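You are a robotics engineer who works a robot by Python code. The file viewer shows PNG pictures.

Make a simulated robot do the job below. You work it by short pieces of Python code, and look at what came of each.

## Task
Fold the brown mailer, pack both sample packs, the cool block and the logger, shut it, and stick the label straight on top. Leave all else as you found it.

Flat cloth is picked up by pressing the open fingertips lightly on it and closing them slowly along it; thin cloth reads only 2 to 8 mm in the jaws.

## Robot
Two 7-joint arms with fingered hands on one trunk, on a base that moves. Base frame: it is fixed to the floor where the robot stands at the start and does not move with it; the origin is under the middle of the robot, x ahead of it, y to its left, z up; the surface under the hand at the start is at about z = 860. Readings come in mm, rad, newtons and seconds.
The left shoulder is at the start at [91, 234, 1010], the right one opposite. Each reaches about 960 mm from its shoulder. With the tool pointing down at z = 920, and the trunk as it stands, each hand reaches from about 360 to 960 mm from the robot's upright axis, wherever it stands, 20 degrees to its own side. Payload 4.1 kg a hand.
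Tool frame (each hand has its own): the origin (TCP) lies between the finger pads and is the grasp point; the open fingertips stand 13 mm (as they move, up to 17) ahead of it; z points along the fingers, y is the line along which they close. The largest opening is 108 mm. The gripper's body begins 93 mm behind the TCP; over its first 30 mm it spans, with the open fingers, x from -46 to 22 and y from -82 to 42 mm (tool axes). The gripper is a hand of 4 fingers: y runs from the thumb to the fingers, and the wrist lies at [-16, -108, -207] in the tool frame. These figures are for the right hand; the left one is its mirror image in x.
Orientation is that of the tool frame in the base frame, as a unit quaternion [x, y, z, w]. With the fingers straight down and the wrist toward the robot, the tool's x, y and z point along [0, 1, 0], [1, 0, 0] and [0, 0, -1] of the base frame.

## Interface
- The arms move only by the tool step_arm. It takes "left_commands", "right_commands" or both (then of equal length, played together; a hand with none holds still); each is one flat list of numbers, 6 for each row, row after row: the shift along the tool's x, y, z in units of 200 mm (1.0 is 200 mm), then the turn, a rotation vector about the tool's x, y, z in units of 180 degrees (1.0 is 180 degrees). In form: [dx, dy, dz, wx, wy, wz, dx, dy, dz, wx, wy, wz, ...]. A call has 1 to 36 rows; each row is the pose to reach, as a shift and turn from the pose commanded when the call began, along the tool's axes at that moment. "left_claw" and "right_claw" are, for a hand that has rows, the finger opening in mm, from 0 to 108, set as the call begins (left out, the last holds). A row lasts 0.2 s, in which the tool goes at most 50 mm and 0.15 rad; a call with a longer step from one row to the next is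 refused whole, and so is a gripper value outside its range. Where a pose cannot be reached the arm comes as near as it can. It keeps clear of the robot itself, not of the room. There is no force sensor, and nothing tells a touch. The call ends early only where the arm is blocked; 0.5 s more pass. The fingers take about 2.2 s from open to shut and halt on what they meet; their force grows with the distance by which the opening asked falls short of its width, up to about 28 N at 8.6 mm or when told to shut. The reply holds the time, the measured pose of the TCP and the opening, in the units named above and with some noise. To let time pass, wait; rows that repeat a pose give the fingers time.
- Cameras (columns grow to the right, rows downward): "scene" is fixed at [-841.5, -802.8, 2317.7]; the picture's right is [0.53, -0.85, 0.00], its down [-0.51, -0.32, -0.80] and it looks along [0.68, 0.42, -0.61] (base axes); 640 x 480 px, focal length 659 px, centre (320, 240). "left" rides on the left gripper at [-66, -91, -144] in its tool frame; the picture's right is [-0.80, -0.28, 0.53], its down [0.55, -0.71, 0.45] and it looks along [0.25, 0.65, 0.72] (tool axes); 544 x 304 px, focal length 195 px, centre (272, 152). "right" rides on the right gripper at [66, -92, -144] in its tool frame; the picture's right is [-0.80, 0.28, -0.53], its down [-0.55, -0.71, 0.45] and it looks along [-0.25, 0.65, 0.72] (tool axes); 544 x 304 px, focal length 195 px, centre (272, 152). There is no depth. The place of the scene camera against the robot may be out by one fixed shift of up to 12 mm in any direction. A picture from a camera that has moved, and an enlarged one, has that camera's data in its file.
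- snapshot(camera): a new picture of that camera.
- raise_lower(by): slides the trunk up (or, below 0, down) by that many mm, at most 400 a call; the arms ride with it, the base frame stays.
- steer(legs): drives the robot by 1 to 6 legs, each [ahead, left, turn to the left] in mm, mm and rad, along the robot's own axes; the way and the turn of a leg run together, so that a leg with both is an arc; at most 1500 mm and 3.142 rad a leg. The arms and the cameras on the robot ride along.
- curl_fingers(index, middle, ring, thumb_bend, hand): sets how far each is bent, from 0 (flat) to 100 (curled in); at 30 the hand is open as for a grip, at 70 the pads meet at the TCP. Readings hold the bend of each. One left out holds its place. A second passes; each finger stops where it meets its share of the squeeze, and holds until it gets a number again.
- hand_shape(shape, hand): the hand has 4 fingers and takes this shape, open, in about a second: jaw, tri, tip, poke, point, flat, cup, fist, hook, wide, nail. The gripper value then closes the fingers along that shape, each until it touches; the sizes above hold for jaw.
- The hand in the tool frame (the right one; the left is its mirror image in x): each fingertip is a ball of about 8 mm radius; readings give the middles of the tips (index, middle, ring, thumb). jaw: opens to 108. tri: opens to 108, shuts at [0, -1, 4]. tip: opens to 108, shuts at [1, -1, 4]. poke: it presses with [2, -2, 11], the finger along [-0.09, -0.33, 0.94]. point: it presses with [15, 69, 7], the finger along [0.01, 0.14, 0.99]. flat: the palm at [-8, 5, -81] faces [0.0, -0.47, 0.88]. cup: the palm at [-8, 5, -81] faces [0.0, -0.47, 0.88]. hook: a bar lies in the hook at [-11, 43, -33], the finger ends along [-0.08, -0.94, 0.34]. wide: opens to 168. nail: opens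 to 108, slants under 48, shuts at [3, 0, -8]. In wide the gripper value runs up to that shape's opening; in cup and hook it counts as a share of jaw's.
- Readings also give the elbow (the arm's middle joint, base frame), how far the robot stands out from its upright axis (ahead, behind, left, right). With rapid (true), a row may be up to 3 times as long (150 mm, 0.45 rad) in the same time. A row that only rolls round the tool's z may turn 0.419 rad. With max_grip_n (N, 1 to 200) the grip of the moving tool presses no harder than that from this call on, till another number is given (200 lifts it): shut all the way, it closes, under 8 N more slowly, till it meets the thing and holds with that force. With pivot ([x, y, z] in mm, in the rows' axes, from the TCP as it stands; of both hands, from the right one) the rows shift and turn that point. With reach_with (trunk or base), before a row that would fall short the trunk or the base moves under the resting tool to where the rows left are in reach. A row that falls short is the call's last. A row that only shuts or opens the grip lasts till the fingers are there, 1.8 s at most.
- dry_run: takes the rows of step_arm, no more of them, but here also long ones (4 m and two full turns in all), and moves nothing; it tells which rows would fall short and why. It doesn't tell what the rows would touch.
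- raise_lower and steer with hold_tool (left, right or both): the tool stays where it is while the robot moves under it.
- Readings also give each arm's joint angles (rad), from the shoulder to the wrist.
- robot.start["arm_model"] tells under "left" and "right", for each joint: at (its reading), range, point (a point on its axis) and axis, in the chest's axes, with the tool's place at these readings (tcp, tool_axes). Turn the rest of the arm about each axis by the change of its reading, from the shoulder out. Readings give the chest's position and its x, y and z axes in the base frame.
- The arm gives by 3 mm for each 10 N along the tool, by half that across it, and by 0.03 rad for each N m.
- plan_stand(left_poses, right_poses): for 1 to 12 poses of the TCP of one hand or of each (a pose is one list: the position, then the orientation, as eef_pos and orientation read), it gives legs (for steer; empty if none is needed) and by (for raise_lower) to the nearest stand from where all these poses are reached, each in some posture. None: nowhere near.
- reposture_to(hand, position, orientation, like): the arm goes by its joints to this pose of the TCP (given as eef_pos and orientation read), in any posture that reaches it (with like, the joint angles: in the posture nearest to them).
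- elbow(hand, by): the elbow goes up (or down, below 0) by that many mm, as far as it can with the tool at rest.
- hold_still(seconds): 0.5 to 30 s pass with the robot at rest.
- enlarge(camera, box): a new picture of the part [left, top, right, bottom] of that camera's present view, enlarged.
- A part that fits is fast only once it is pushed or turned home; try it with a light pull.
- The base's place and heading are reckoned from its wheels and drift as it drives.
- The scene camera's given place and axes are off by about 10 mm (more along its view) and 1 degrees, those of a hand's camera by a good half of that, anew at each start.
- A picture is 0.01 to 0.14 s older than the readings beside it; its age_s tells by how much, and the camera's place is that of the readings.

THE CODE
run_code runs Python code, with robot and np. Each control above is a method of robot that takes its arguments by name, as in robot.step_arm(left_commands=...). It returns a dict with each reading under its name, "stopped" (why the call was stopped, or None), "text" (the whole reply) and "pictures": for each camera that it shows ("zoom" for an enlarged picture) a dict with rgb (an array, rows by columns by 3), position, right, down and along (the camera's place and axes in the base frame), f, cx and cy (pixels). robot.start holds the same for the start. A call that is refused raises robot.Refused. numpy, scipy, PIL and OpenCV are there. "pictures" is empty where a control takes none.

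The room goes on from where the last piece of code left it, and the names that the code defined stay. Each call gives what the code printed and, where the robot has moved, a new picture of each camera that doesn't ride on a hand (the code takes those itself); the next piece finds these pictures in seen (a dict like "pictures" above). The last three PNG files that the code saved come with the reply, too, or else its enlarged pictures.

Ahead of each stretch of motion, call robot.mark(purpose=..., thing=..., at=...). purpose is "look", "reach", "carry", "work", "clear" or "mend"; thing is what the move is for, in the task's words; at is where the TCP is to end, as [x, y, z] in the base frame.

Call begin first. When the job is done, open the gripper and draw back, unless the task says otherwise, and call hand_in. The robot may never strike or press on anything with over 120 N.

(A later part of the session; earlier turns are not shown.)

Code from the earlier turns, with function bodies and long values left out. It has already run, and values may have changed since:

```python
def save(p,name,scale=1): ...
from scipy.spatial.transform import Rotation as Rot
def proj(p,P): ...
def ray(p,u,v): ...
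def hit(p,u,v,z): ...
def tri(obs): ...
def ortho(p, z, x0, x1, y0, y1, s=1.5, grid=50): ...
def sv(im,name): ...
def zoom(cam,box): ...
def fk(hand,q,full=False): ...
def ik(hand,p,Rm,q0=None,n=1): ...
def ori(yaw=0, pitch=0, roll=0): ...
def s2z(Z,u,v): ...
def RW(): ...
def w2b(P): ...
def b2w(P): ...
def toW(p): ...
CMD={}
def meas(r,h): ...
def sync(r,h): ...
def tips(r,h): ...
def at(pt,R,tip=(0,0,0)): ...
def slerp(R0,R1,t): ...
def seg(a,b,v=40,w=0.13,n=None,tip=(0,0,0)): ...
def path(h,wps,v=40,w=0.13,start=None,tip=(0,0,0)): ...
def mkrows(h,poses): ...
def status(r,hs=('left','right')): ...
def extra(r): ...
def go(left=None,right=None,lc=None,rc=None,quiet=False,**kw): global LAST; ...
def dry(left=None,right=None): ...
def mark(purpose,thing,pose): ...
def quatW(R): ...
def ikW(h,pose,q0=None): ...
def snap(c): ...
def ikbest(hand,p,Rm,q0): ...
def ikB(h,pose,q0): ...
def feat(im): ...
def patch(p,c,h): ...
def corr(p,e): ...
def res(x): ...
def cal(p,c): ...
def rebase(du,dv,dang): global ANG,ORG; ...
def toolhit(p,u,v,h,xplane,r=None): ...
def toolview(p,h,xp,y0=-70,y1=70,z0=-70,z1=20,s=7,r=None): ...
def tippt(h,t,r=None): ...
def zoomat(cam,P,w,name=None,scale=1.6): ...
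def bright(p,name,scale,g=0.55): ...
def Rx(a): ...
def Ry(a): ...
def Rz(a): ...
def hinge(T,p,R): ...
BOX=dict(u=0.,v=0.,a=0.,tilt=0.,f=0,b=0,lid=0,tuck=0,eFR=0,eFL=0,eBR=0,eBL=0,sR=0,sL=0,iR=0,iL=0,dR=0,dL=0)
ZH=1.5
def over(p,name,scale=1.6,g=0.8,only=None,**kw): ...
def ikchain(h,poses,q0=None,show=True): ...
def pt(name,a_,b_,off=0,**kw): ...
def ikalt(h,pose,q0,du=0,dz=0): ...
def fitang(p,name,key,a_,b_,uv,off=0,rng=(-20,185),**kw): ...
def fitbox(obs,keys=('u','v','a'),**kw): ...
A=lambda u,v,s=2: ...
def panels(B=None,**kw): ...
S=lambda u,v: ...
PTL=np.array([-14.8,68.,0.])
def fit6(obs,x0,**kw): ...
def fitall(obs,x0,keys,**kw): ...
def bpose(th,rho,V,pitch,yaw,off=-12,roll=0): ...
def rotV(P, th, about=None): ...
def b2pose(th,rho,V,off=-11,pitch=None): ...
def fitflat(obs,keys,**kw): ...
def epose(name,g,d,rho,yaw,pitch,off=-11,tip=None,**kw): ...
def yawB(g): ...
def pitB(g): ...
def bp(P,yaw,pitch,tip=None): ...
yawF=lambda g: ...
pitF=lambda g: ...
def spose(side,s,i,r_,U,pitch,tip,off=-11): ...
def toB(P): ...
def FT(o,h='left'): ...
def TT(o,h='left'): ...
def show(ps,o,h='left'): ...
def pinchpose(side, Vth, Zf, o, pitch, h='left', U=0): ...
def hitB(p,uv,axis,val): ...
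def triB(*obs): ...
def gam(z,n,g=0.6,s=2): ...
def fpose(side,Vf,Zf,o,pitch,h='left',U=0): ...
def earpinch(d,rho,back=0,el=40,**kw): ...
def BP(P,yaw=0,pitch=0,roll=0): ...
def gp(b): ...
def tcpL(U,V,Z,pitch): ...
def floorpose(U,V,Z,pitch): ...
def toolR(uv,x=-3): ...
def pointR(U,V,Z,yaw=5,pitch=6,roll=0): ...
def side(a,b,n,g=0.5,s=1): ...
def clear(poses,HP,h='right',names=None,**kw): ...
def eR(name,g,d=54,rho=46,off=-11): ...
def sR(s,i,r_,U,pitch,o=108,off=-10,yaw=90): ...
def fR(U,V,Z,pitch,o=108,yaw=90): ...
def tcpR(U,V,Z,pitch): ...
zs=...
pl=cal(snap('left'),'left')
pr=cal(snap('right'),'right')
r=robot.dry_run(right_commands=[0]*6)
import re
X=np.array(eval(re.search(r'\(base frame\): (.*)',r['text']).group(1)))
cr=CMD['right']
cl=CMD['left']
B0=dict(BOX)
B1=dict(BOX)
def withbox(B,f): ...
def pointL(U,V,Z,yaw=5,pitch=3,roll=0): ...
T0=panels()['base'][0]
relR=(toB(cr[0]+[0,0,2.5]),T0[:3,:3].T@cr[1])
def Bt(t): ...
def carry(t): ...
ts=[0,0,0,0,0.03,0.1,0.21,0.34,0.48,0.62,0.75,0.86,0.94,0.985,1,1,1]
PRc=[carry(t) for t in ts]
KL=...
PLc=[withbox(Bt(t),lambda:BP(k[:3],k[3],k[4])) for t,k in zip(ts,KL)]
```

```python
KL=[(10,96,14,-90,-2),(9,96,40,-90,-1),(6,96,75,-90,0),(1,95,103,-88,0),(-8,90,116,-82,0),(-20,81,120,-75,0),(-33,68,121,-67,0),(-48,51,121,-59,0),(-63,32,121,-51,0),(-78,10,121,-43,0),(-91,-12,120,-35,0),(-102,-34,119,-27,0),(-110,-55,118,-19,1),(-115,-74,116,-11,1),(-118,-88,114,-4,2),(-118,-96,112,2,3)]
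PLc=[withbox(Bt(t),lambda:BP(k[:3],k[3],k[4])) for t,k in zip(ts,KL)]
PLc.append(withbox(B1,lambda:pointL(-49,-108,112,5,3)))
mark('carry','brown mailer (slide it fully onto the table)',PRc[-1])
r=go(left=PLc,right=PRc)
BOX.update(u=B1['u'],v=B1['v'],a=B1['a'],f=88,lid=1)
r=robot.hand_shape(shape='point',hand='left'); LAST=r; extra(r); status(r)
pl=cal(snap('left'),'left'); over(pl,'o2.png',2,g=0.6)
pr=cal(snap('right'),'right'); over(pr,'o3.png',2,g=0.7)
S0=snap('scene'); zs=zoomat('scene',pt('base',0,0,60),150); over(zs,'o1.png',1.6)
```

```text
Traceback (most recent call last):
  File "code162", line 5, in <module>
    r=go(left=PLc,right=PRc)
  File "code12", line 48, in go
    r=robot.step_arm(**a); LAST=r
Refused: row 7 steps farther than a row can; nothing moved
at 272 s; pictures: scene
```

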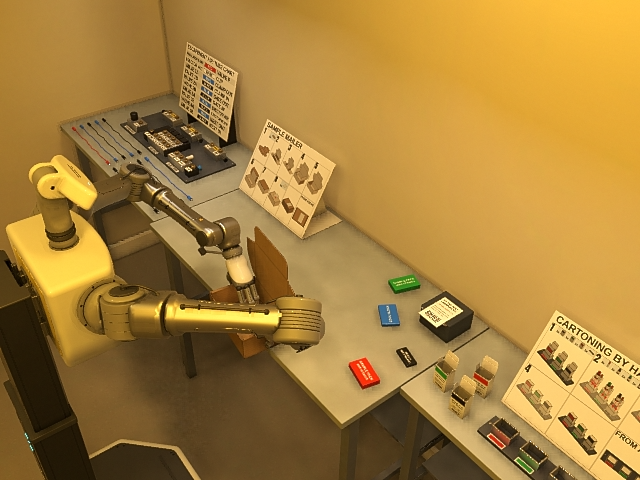

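```python
def resamp(paths,starts,v=48,w=0.145):
    # common re-timing of equally long key lists: keeps their relative timing, adds rows only where a step is too long
    P=[[s]+list(p) for s,p in zip(starts,paths)]; n=len(P[0])-1
    c=[max(1.0,*[max(np.linalg.norm(p[i+1][0]-p[i][0])/v,np.linalg.norm(Rot.from_matrix(p[i][1].T@p[i+1][1]).as_rotvec())/w) for p in P]) for i in range(n)]
    C=np.r_[0,np.cumsum(c)]; m=int(np.ceil(C[-1]-1e-6)); out=[[] for _ in P]
    for k in range(1,m+1):
        x=np.interp(C[-1]*k/m,C,np.arange(n+1)); i=min(int(x),n-1); f=x-i
        for o,p in zip(out,P): o.append((p[i][0]+(p[i+1][0]-p[i][0])*f,slerp(p[i][1],p[i+1][1],f)))
    return out
PL2,PR2=resamp([PLc,PRc],[CMD['left'],CMD['right']]); print(len(PL2))
mark('carry','brown mailer (slide it fully onto the table)',PRc[-1])
r=go(left=PL2,right=PR2)
BOX.update(u=B1['u'],v=B1['v'],a=B1['a'],f=88,lid=1)
r=robot.hand_shape(shape='point',hand='left'); LAST=r; extra(r); status(r)
pl=cal(snap('left'),'left'); over(pl,'o2.png',2,g=0.6)
pr=cal(snap('right'),'right'); over(pr,'o3.png',2,g=0.7)
S0=snap('scene'); zs=zoomat('scene',pt('base',0,0,60),150); over(zs,'o1.png',1.6)
```

```text
18
>> left joints allow a turn about the tool's z of: [4.712, -1.047]
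>> right joints allow a turn about the tool's z of: [1.222, -1.047]
t 276.5 stopped None
left pos [-122.5 -107.9  111. ] err [0.5 1.3 2.6] rot [-0.6  0.3 -0.3] open 104.2 q [ 1.08  0.21 -1.29  1.88  0.4  -1.87  1.74]
   tips tool [[-8.5, 61.9, 3.7], [10.6, 60.7, 3.9], [27.4, 62.7, 1.3], [6.7, -60.7, 2.2]] 
   tips W [[-60.0, -111.3, 110.2], [-62.7, -92.3, 109.8], [-62.3, -75.4, 112.3], [-183.3, -106.3, 106.0]]
right pos [  -5.9 -126.9   24.9] err [1.  0.2 1.4] rot [-0.   0.1  0.1] open 12.2 q [ 1.4   0.76 -2.01  1.13 -0.3   0.74  1.42]
   tips tool [[9.2, 10.7, 4.2], [-7.9, 12.1, 2.0], [-26.9, 12.1, -0.5], [1.2, -8.3, 1.2]] 
   tips W [[-15.2, -116.3, 20.7], [1.9, -114.8, 22.9], [20.9, -114.6, 25.3], [-7.1, -135.2, 23.7]]
t 278.1 stopped None
left pos [-122.1 -108.9  110.5] err [0.8 0.2 2.1] rot [-0.5  0.1 -0.1] open 0.1 q [ 1.08  0.21 -1.3   1.88  0.39 -1.87  1.74]
   tips tool [[-13.2, 71.1, -1.3], [10.6, -8.5, -59.3], [26.4, -11.0, -63.8], [-12.6, 44.4, -26.0]] 
   tips W [[-50.3, -116.0, 115.4], [-134.4, -98.9, 169.2], [-138.5, -83.3, 173.5], [-78.1, -117.6, 138.8]]
right pos [  -4.9 -127.5   24.9] err [ 2.  -0.4  1.4] rot [-0.   0.2  0.1] open 12.2 q [ 1.4   0.76 -2.01  1.13 -0.3   0.75  1.42]
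   tips tool [[9.2, 10.7, 4.2], [-9.7, 10.9, 2.0], [-26.9, 12.1, -0.5], [1.0, -9.5, 1.2]] 
   tips W [[-14.2, -116.9, 20.7], [4.7, -116.5, 22.9], [21.9, -115.2, 25.3], [-5.8, -137.0, 23.7]]
at 278 s; pictures: scene, o2.png, o3.png, o1.png
```

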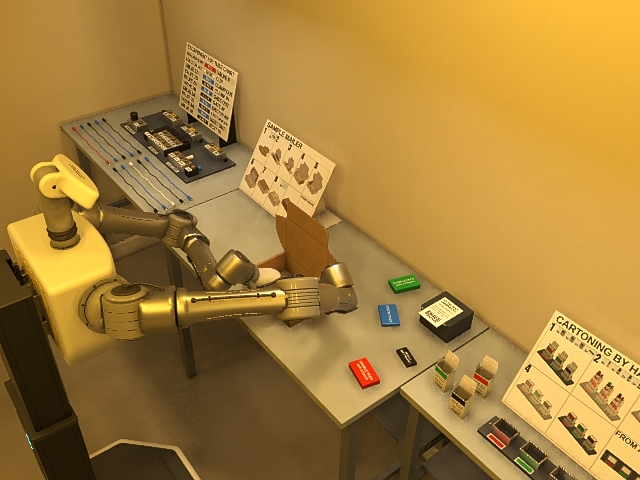

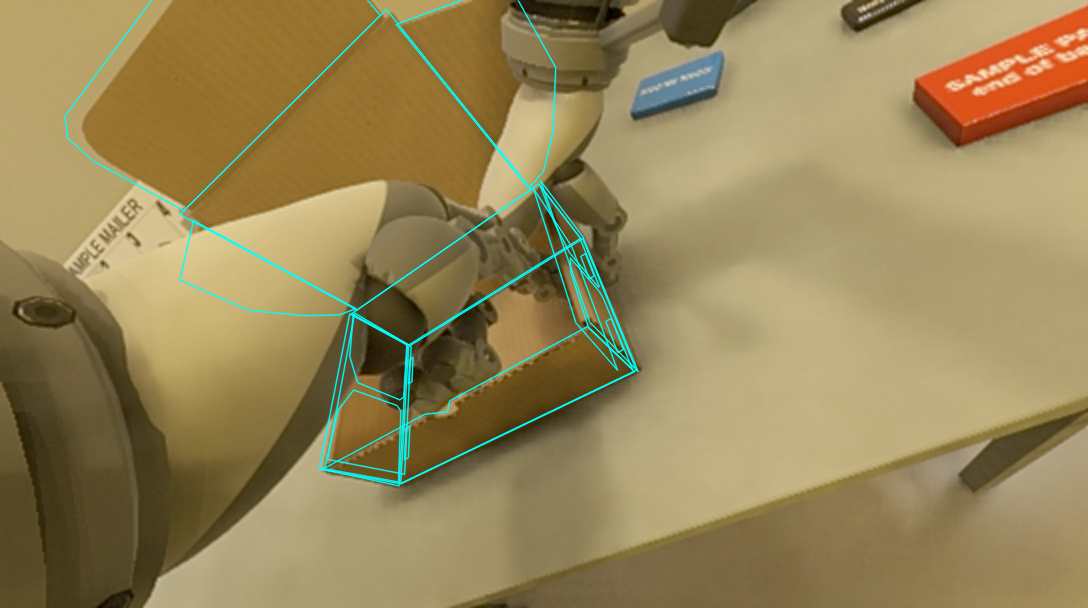

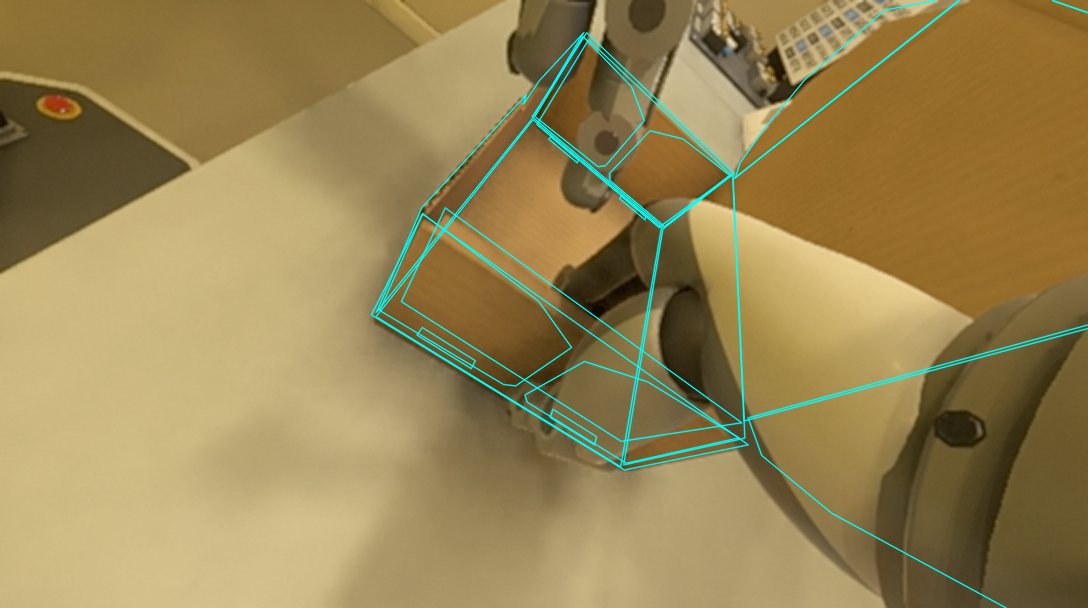

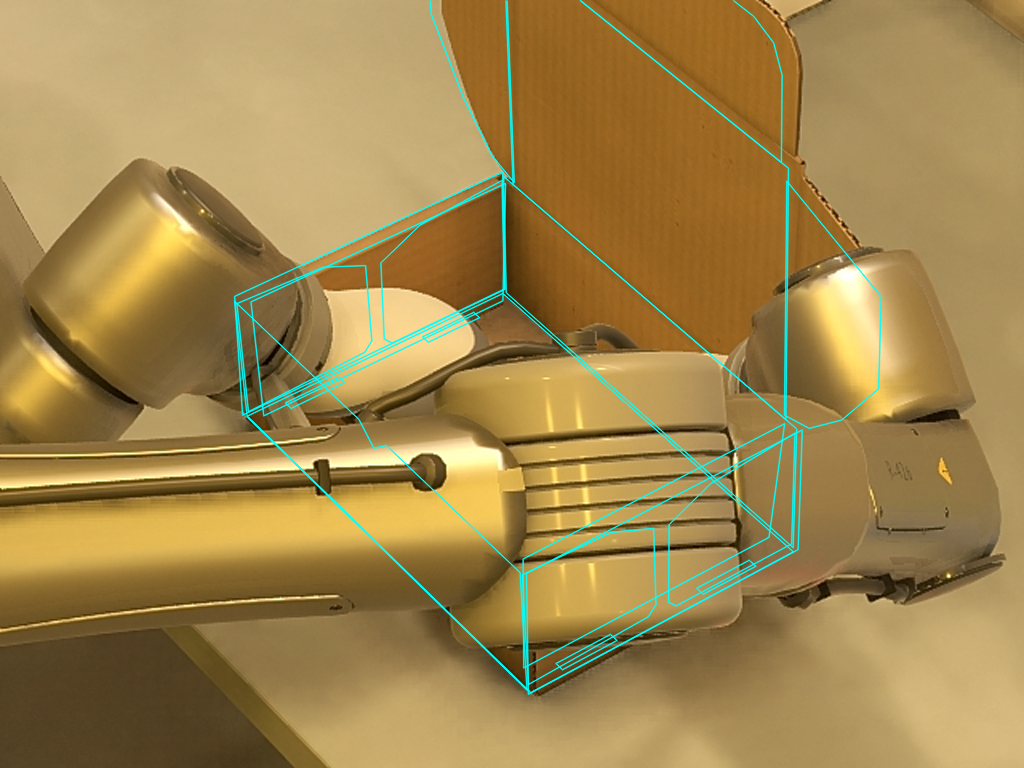

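```python
za=zoomat('left',pt('base',-68,-112,70),64); gam(za,'za.png',0.5)
zc=zoomat('right',pt('base',-68,-112,77),80); gam(zc,'zc.png',0.5)
r=robot.dry_run(left_commands=[0]*6); print(r['text'])
X=np.array(r['left fingertips at the last pose, as now bent (base frame)']); print([toB(b2w(x)).round(1) for x in X])
```

```text
every row is in reach
left fingertips at the last pose, as now bent (base frame): [[379.0, 37.0, 977.0], [306.0, 81.0, 1030.0], [307.0, 97.0, 1035.0], [353.0, 45.0, 999.0]]
[array([ -46.7, -105.3,  117. ]), array([-130.3,  -88.5,  170. ]), array([-134.7,  -73.1,  175. ]), array([ -73.9, -106.5,  139. ])]
at 278 s; pictures: scene, za.png, zc.png
```

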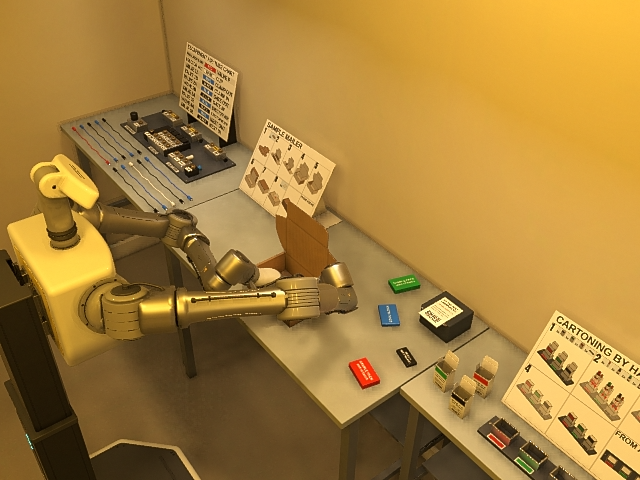

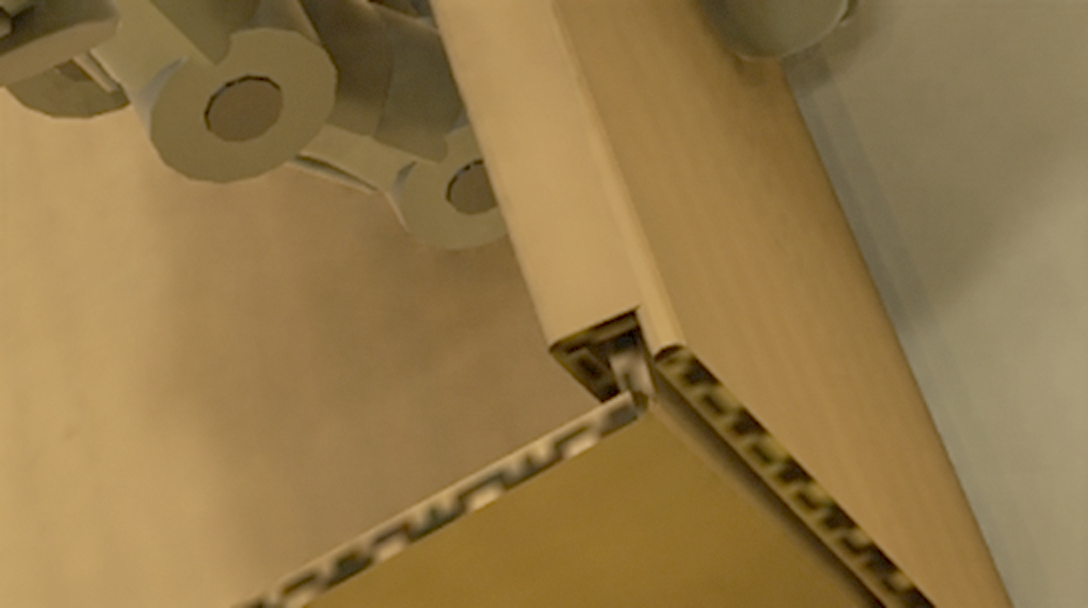

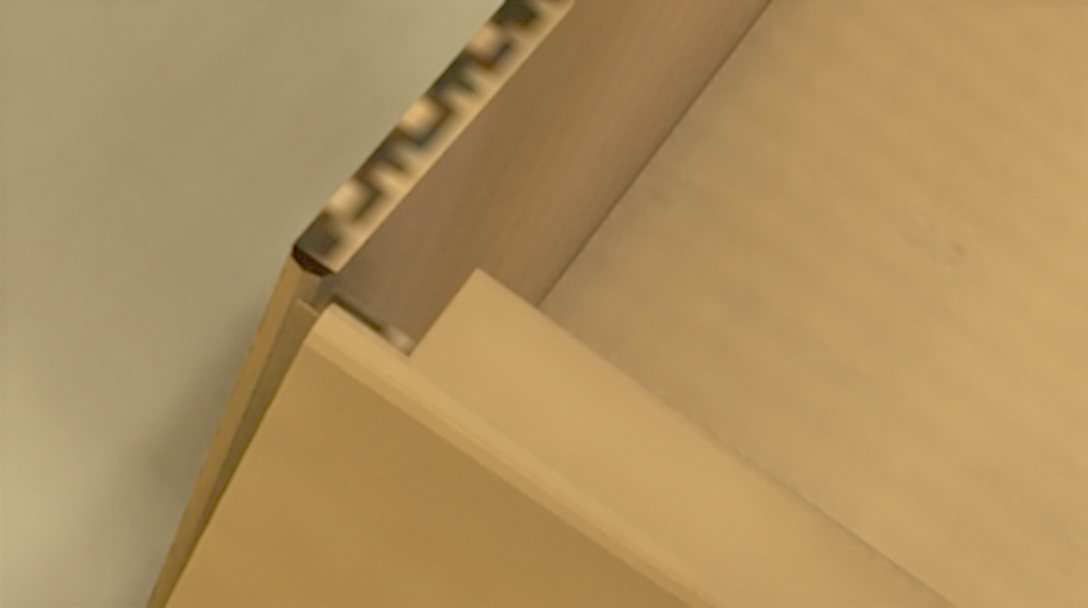

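```python
Xi=tri([(za,*A(549,348)),(zc,*A(478,269))]); Xo=tri([(za,*A(683,345)),(zc,*A(308,342))]); Xm=tri([(za,*A(638,306)),(zc,*A(409,357))]); Xf=tri([(za,*A(643,410)),(zc,*A(292,253))])
for X in (Xi,Xm,Xo,Xf): print(toB(X[0]).round(1),X[1])
Zi=toB(Xi[0])[2]; print(hitB(za,A(433,5),2,Zi),hitB(zc,A(940,595),2,Zi))
print(toB(CMD['left'][0]+CMD['left'][1]@PTL))
```

```text
[ -72.8 -111.    76. ] [1.0126232138500615, 1.0126232138500575]
[ -72.7 -117.7   75.3] [1.000619514062987, 1.0006195140629848]
[ -76.7 -119.6   74.2] [0.9057893282470084, 0.905789328247015]
[ -80.  -115.4   74.1] [0.8881304544772086, 0.8881304544772016]
[ -39.2 -111.5   76. ] [ -44.2 -109.3   76. ]
[ -49. -108.  112.]
at 278 s; pictures: none, as the robot has not moved
```

```python
PL=[pointL(-48,V,Z,5,3) for V,Z in((-111,100),(-113,89),(-113,81),(-112.5,75),(-112,70),(-111.5,66))]
mark('work','mailer right wall top',PL[-1])
r=go(left=PL)
print([toB(x).round(1) for x in tips(LAST,'left')],[toB(x).round(1) for x in tips(LAST,'right')])
za=zoomat('left',pt('base',-62,-112,72),64); gam(za,'za.png',0.5)
zc=zoomat('right',pt('base',-62,-112,77),90); gam(zc,'zc.png',0.5)
```

```text
>> left joints allow a turn about the tool's z of: [1.571, -1.222]
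t 279.8 stopped None
left pos [-122.4 -113.9   74.8] err [-0.5 -1.3 12.4] rot [-1.2 -2.7 -0.3] open 0.1 q [ 1.09  0.22 -1.42  1.83  0.35 -1.78  1.84]
   tips tool [[-15.4, 71.2, -2.5], [11.1, -7.9, -60.6], [26.7, -9.5, -67.6], [-11.1, 34.8, -29.9]] 
   tips W [[-50.8, -123.3, 84.6], [-137.2, -102.6, 134.1], [-140.7, -87.0, 140.5], [-90.0, -121.6, 108.2]]
[array([ -45.8, -113.3,   84.6]), array([-132.2,  -92.6,  134.1]), array([-135.7,  -77. ,  140.5]), array([ -85. , -111.6,  108.2])] [array([  -9.6, -106.1,   21.5]), array([   9.6, -106.4,   22.8]), array([  26.8, -105. ,   25.3]), array([  -1. , -126.9,   23.6])]
at 280 s; pictures: scene, za.png, zc.png
```

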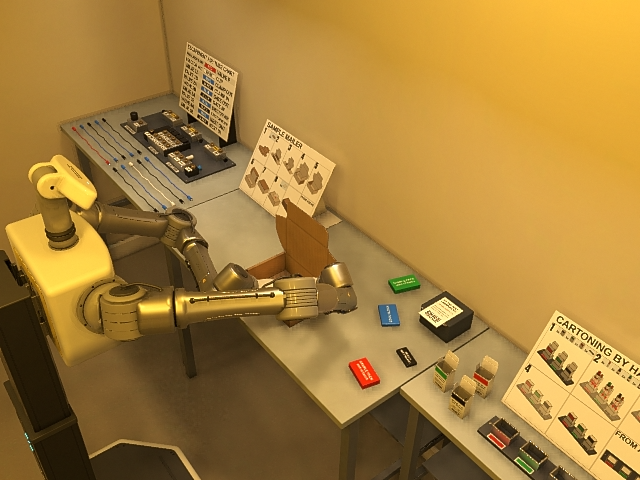

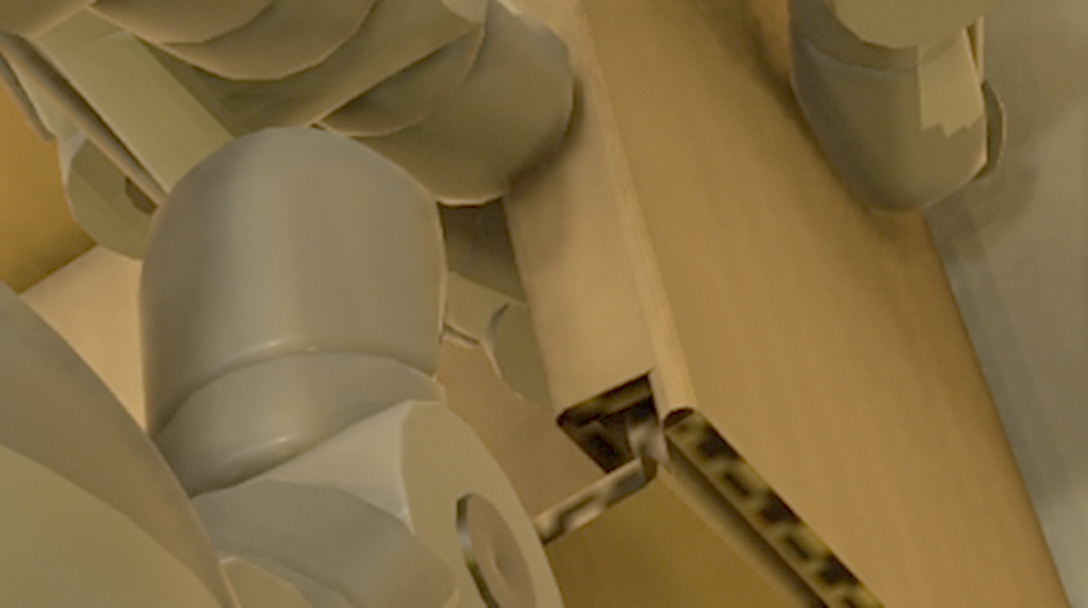

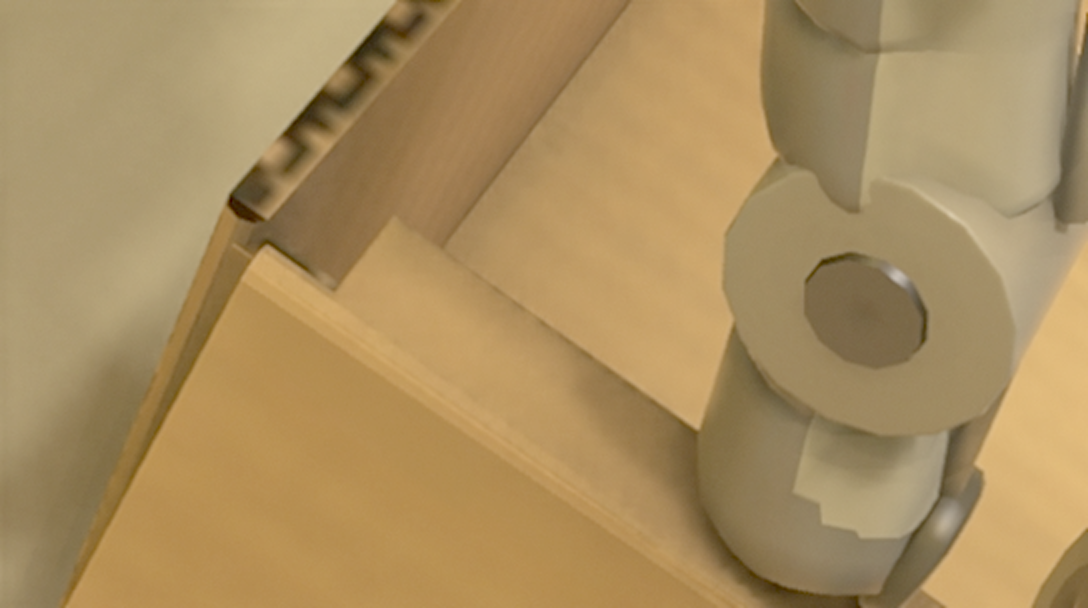

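```python
PL=[CMD['left']]*2+[pointL(-48,V,Z,5,3) for V,Z in((-110.5,62),(-109.5,58.5),(-109,55.5),(-108.5,53.5),(-108.5,53.5))]
mark('work','mailer right wall top',PL[-1])
r=go(left=PL,right=[CMD['right']]*7,max_grip_n=7)
print([toB(x).round(1) for x in tips(LAST,'left')],[toB(x).round(1) for x in tips(LAST,'right')])
za=zoomat('left',pt('base',-62,-112,72),64); gam(za,'za.png',0.5)
zc=zoomat('right',pt('base',-62,-112,77),90); gam(zc,'zc.png',0.5)
```

```text
>> left joints allow a turn about the tool's z of: [1.571, -1.222]
>> right joints allow a turn about the tool's z of: [1.745, -1.047]
t 281.7 stopped None
left pos [-122.1 -113.7   69. ] err [-0.1 -4.  19.1] rot [-1.8 -4.9 -0.5] open 0.1 q [ 1.08  0.22 -1.45  1.84  0.29 -1.76  1.85]
   tips tool [[-16.3, 72.1, -1.7], [11.1, -7.9, -60.6], [26.7, -9.5, -67.6], [-11.1, 34.8, -29.9]] 
   tips W [[-49.9, -124.1, 81.0], [-139.0, -101.7, 127.5], [-142.8, -86.1, 133.7], [-91.0, -121.2, 103.7]]
right pos [  -6.  -127.5   24.5] err [ 0.9 -0.4  1. ] rot [-0.2 -0.2 -0. ] open 11.3 q [ 1.39  0.75 -2.01  1.12 -0.29  0.75  1.41]
   tips tool [[10.0, 10.5, 3.9], [-9.5, 11.9, 3.6], [-27.2, 12.2, -0.4], [0.8, -11.3, 2.7]] 
   tips W [[-16.1, -117.1, 20.5], [3.4, -115.6, 20.9], [21.1, -115.1, 24.9], [-6.8, -138.8, 21.8]]
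[array([ -44.9, -114.1,   81. ]), array([-134. ,  -91.7,  127.5]), array([-137.8,  -76.1,  133.7]), array([ -86. , -111.2,  103.7])] [array([ -11.1, -107.1,   20.5]), array([   8.4, -105.6,   20.9]), array([  26.1, -105.1,   24.9]), array([  -1.8, -128.8,   21.8])]
at 282 s; pictures: scene, za.png, zc.png
```

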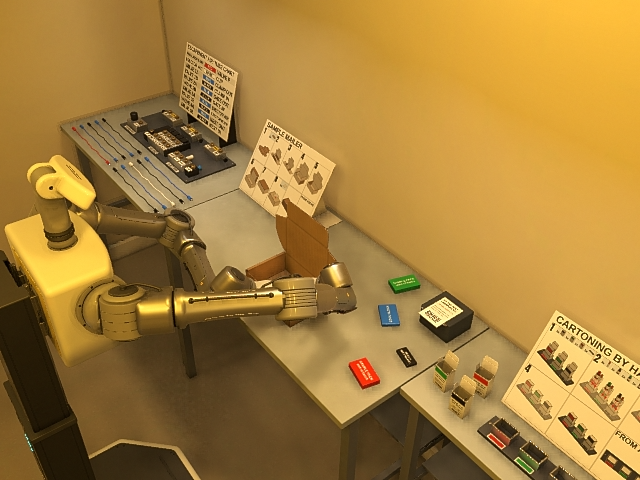

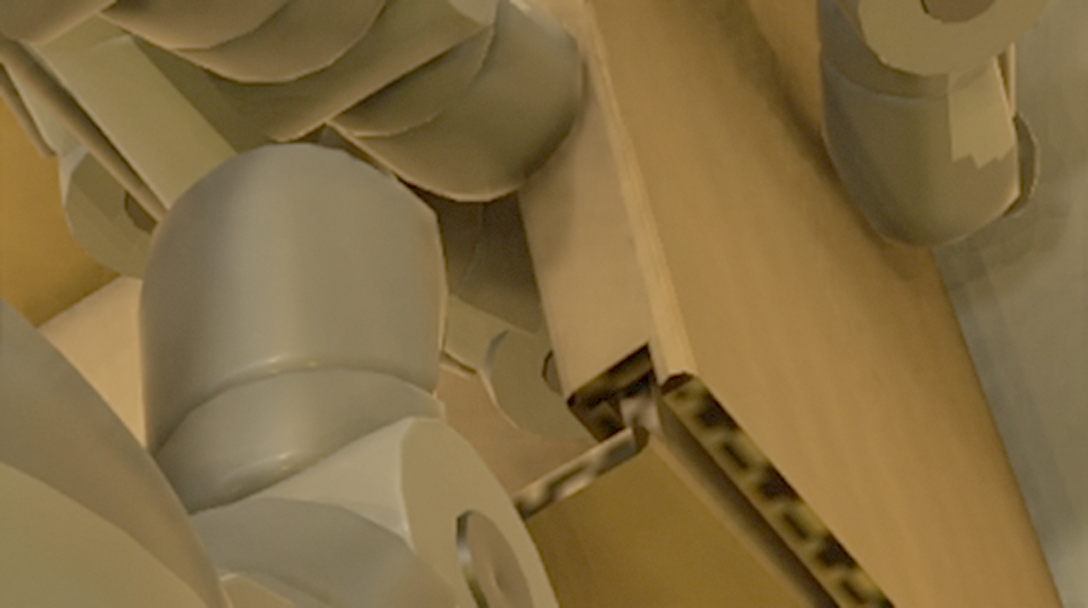

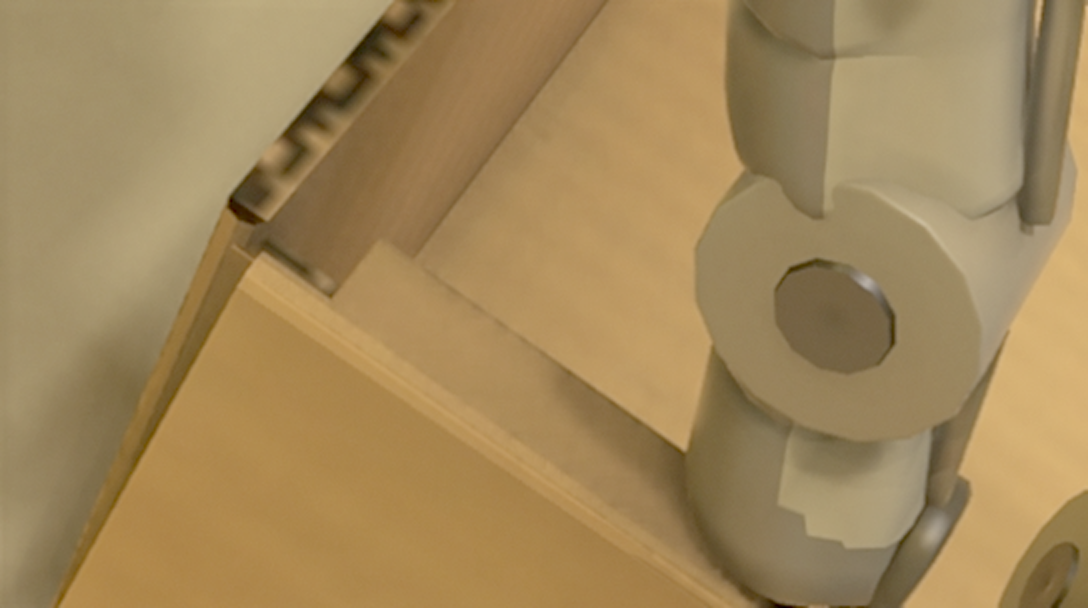

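```python
PL=[CMD['left']]*3+[pointL(-48,V,Z,5,3) for V,Z in((-110.5,64),(-112,78),(-112,92),(-110,104))]
mark('work','mailer right wall, check that the tabs hold',PL[-1])
r=go(left=PL,right=[CMD['right']]*7,rc=34,max_grip_n=200)
print([toB(x).round(1) for x in tips(LAST,'left')],[toB(x).round(1) for x in tips(LAST,'right')])
za=zoomat('left',pt('base',-68,-112,70),64); gam(za,'za.png',0.5)
zc=zoomat('right',pt('base',-68,-112,77),80); gam(zc,'zc.png',0.5)
pl=cal(snap('left'),'left'); over(pl,'o2.png',2,g=0.6,iR=180)
```

```text
>> left joints allow a turn about the tool's z of: [4.712, -1.047]
>> right joints allow a turn about the tool's z of: [1.222, -1.047]
t 285.2 stopped None
left pos [-119.7 -110.9  102.6] err [2.3 0.2 2.2] rot [-0.4  0.2 -0.2] open 0.1 q [ 1.13  0.23 -1.35  1.88  0.44 -1.84  1.8 ]
   tips tool [[-15.4, 67.9, -0.7], [11.0, -7.6, -61.7], [26.7, -9.5, -67.6], [-10.6, 34.1, -29.5]] 
   tips W [[-50.8, -120.6, 106.7], [-131.1, -100.5, 163.8], [-134.6, -85.0, 169.5], [-86.3, -118.6, 133.8]]
right pos [  -8.7 -127.4   23.2] err [-1.8 -0.3 -0.3] rot [-0.1  0.1 -0. ] open 35.2 q [ 1.4   0.76 -2.01  1.15 -0.3   0.74  1.42]
   tips tool [[8.7, 24.5, 4.2], [-10.1, 24.3, 4.1], [-27.7, 26.2, 1.1], [-1.5, -24.8, 2.9]] 
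   tips W [[-17.6, -103.0, 19.0], [1.2, -103.1, 19.0], [18.8, -101.0, 22.0], [-7.1, -152.2, 20.4]]
[array([ -45.8, -110.6,  106.7]), array([-126.1,  -90.5,  163.8]), array([-129.6,  -75. ,  169.5]), array([ -81.3, -108.6,  133.8])] [array([-12.6, -93. ,  19. ]), array([  6.2, -93.1,  19. ]), array([ 23.8, -91. ,  22. ]), array([  -2.1, -142.2,   20.4])]
at 285 s; pictures: scene, za.png, zc.png, o2.png
```

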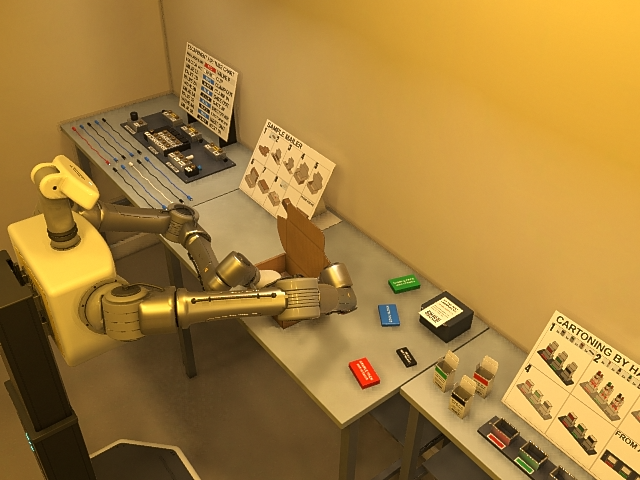

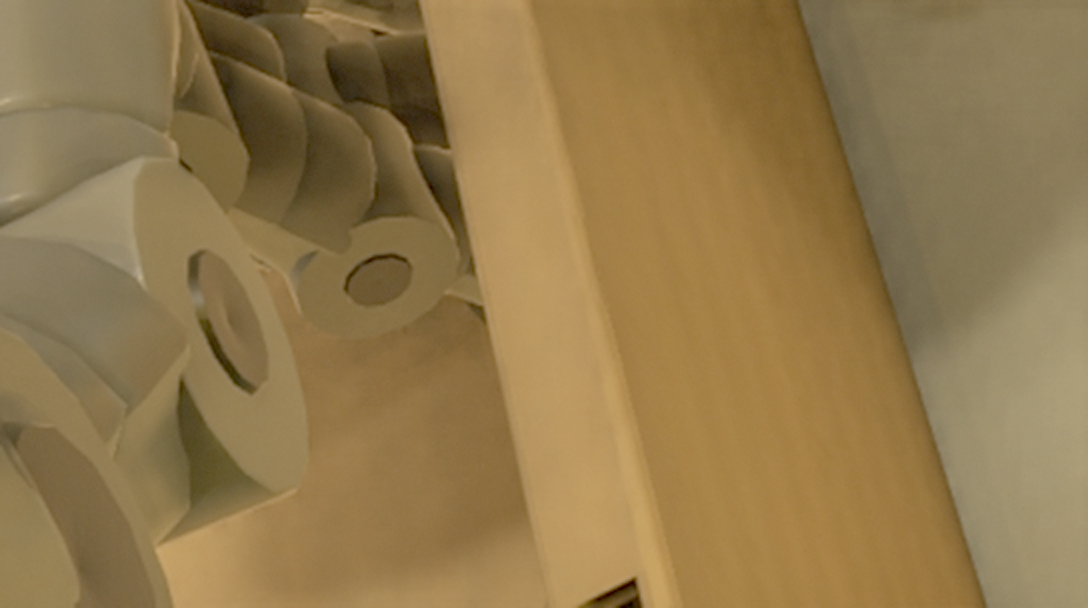

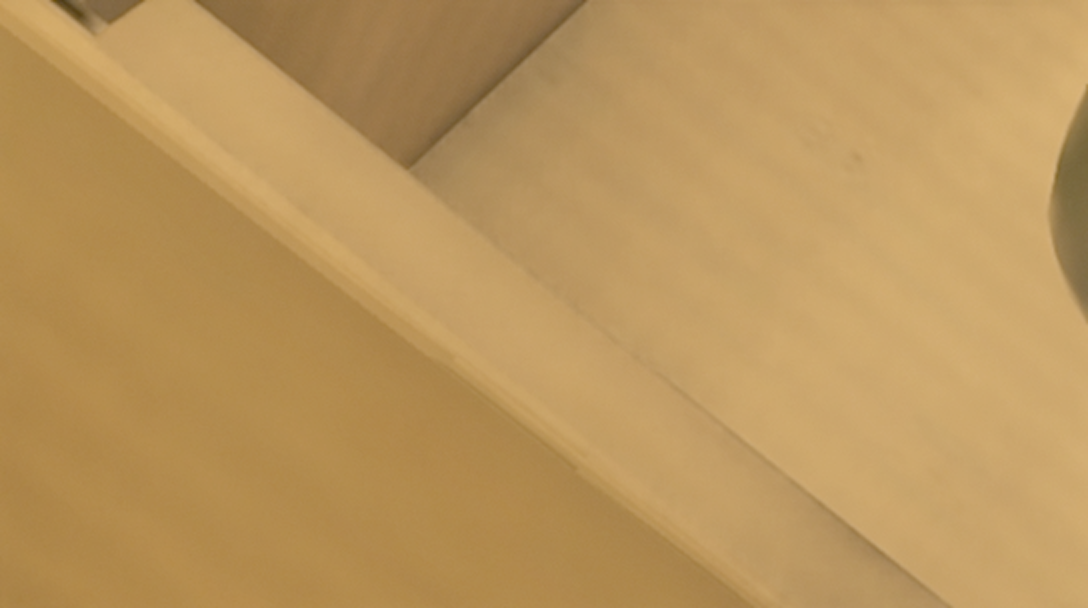

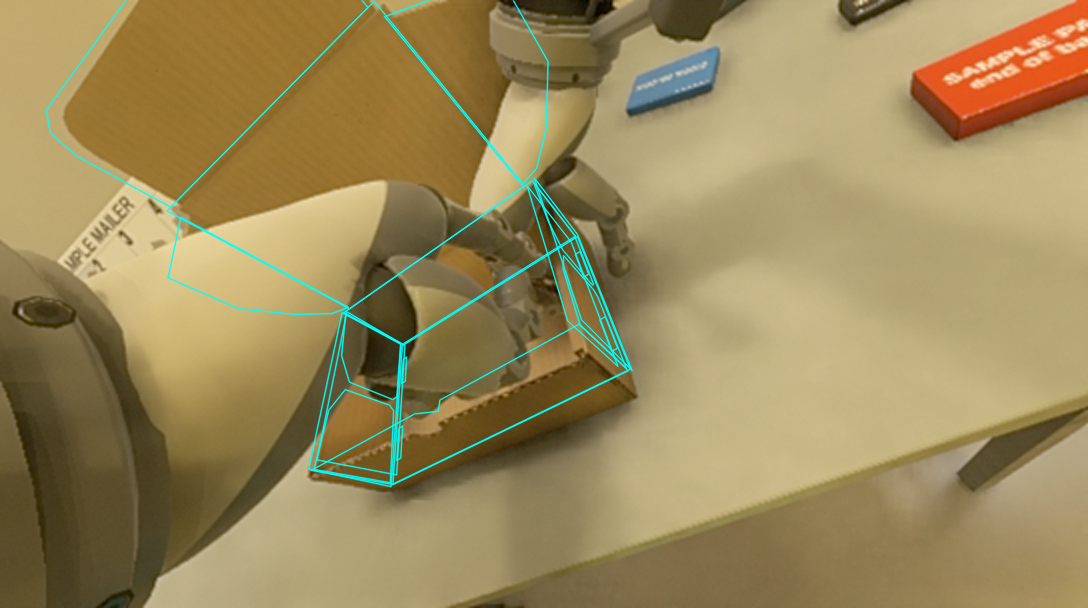

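```python
pr=cal(snap('right'),'right'); over(pr,'o3.png',2,g=0.7,iR=180)
S0=snap('scene')
z=zoom('scene',[236,116,346,240]); save(z,'card.png',1.8)
z2=zoom('scene',[340,260,480,400]); save(z2,'items.png',1.8)
```

```text
at 285 s; pictures: o3.png, card.png, items.png
```

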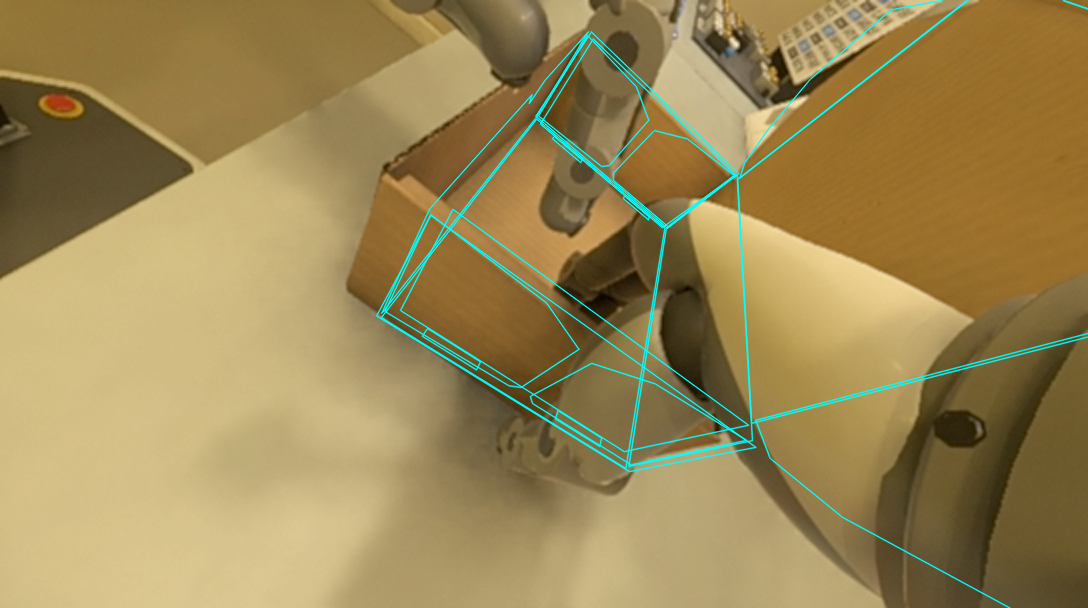

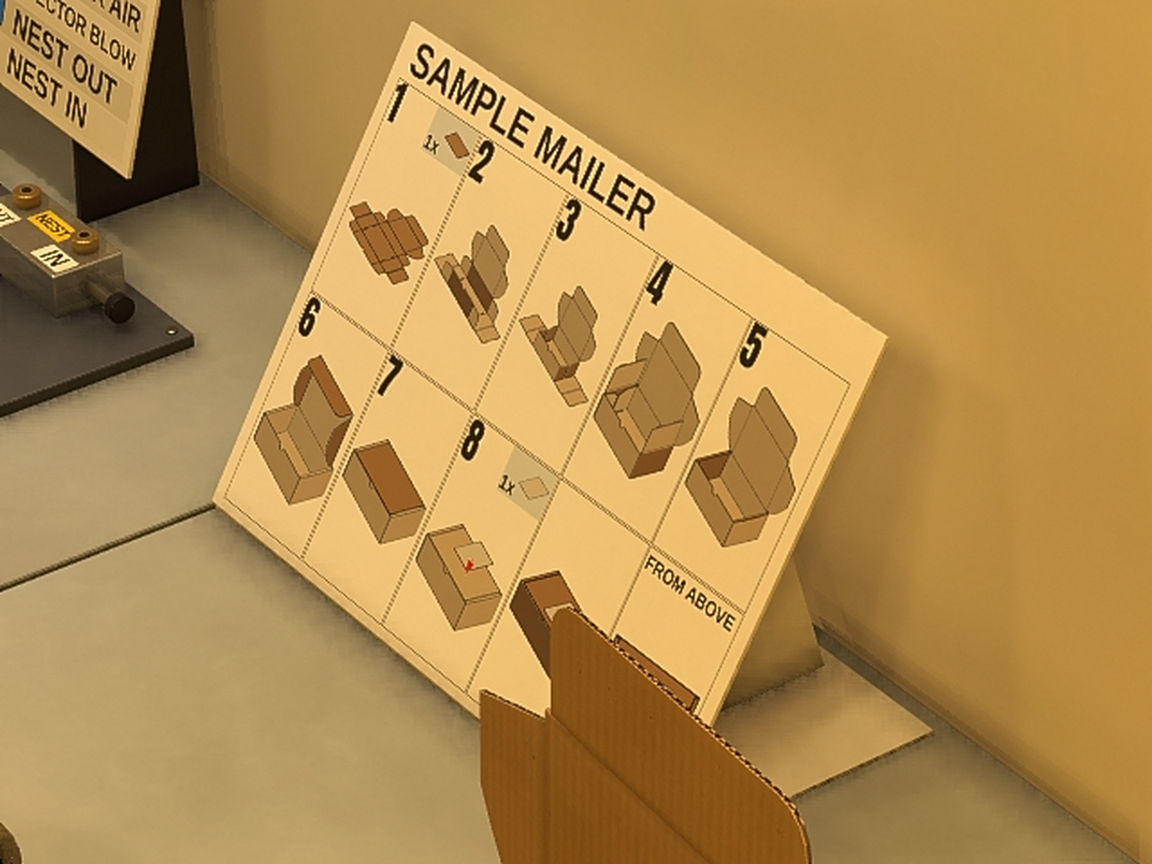

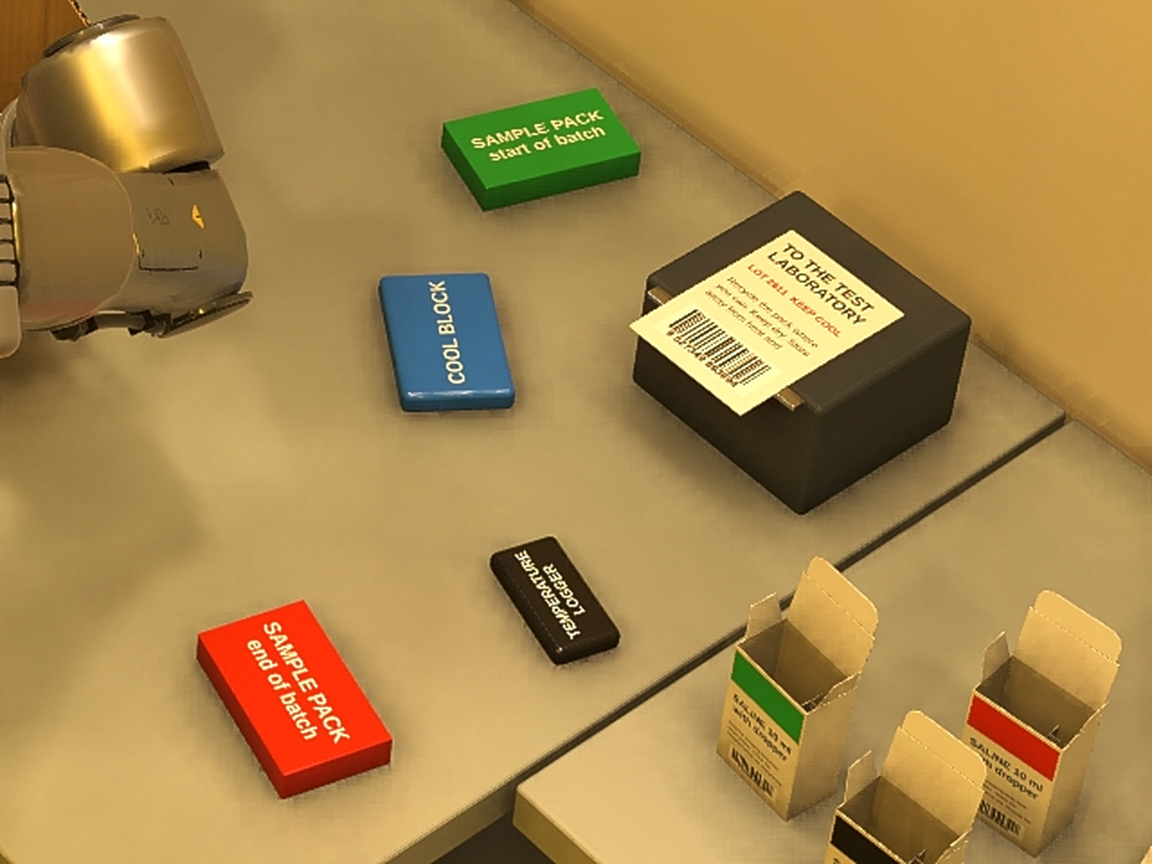

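```python
zi=cal(z2,'scene')
def hitZ(p,uv,Z):
    o,d=ray(p,*uv); return o+d*(Z-o[2])/d[2]
def Q(u,v): return np.array([u,v])/1.8
def rect(p,cs,Z,s=1.8):
    X=np.array([hitZ(p,np.array(c)/s,Z) for c in cs]); c=X.mean(0)
    e1=(X[1]-X[0]+X[2]-X[3])/2; e2=(X[3]-X[0]+X[2]-X[1])/2
    a1=np.degrees(np.arctan2(e1[1],e1[0])); a2=np.degrees(np.arctan2(e2[1],e2[0]))
    print('c',c.round(1),'e1 %.1f @%.1f  e2 %.1f @%.1f'%(np.linalg.norm(e1),a1,np.linalg.norm(e2),a2)); return X
def height(p,top,bot,s=1.8):
    B=hitZ(p,np.array(bot)/s,0); o,d=ray(p,*(np.array(top)/s)); t=((B-o)[:2]@d[:2])/(d[:2]@d[:2]); return round(float((o+t*d)[2]),1)
for n,cs,tb in (('green',[(443,123),(598,88),(641,153),(484,189)],((484,189),(484,211))),('cool',[(377,275),(487,272),(517,392),(400,395)],((400,395),(402,412))),('logger',[(488,553),(551,534),(622,631),(555,651)],((555,651),(556,666))),('red',[(198,634),(304,600),(392,739),(282,777)],((282,777),(282,799)))):
    h=height(zi,*tb); print(n,h); rect(zi,cs,h)
h=height(zi,(806,418),(802,515)); print('disp',h); rect(zi,[(646,280),(797,189),(972,320),(810,418)],h); rect(zi,[(630,326),(793,229),(904,313),(741,415)],h+1)
print('red by left cam',hitZ(pl,A(957,139),0).round(1),hitZ(pl,A(912,100),0).round(1),' scene',hitZ(zi,Q(197,655),0).round(1))
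obs=[(pr,'base',-78,-119,A(348,287)),(pr,'sR',-78,-192,A(385,178)),(pl,'base',-78,-119,A(637,397)),(pl,'base',-78,119,A(388,491)),(pl,'f',-151,115,A(309,476)),(pl,'lid',301,-107,A(385,14)),(pl,'lid',301,107,A(184,217))]
d=fitbox(obs,keys=('u','v','a','lid')); BOX.update(d,iR=180)
over(pl,'o2.png',2,g=0.6); over(pr,'o3.png',2,g=0.7)
```

```text
green 15.6
c [ 338.4 -202.2   15.6] e1 92.2 @-18.9  e2 55.3 @-109.9
cool 11.7
c [ 198.2 -277.6   11.7] e1 58.3 @-34.9  e2 87.0 @-123.9
logger 10.1
c [ 121.  -437.    10.1] e1 34.8 @-16.5  e2 66.7 @-104.6
red 15.2
c [ -19.5 -409.1   15.2] e1 55.9 @-14.6  e2 91.1 @-105.3
disp 65.2
c [ 316.4 -406.5   65.2] e1 112.0 @-0.2  e2 117.5 @-91.6
c [ 290.1 -405.4   66.2] e1 115.8 @0.1  e2 75.7 @-90.5
red by left cam [ -37.1 -362.3    0. ] [   8.9 -371.8    0. ]  scene [ -33.9 -357.8    0. ]
{'u': np.float64(-15.8), 'v': np.float64(-12.1), 'a': np.float64(-3.9), 'lid': np.float64(2.1)} res [2.7 2.6 1.8 1.5 2.2 5.7 9.1]
at 285 s; pictures: o2.png, o3.png
```

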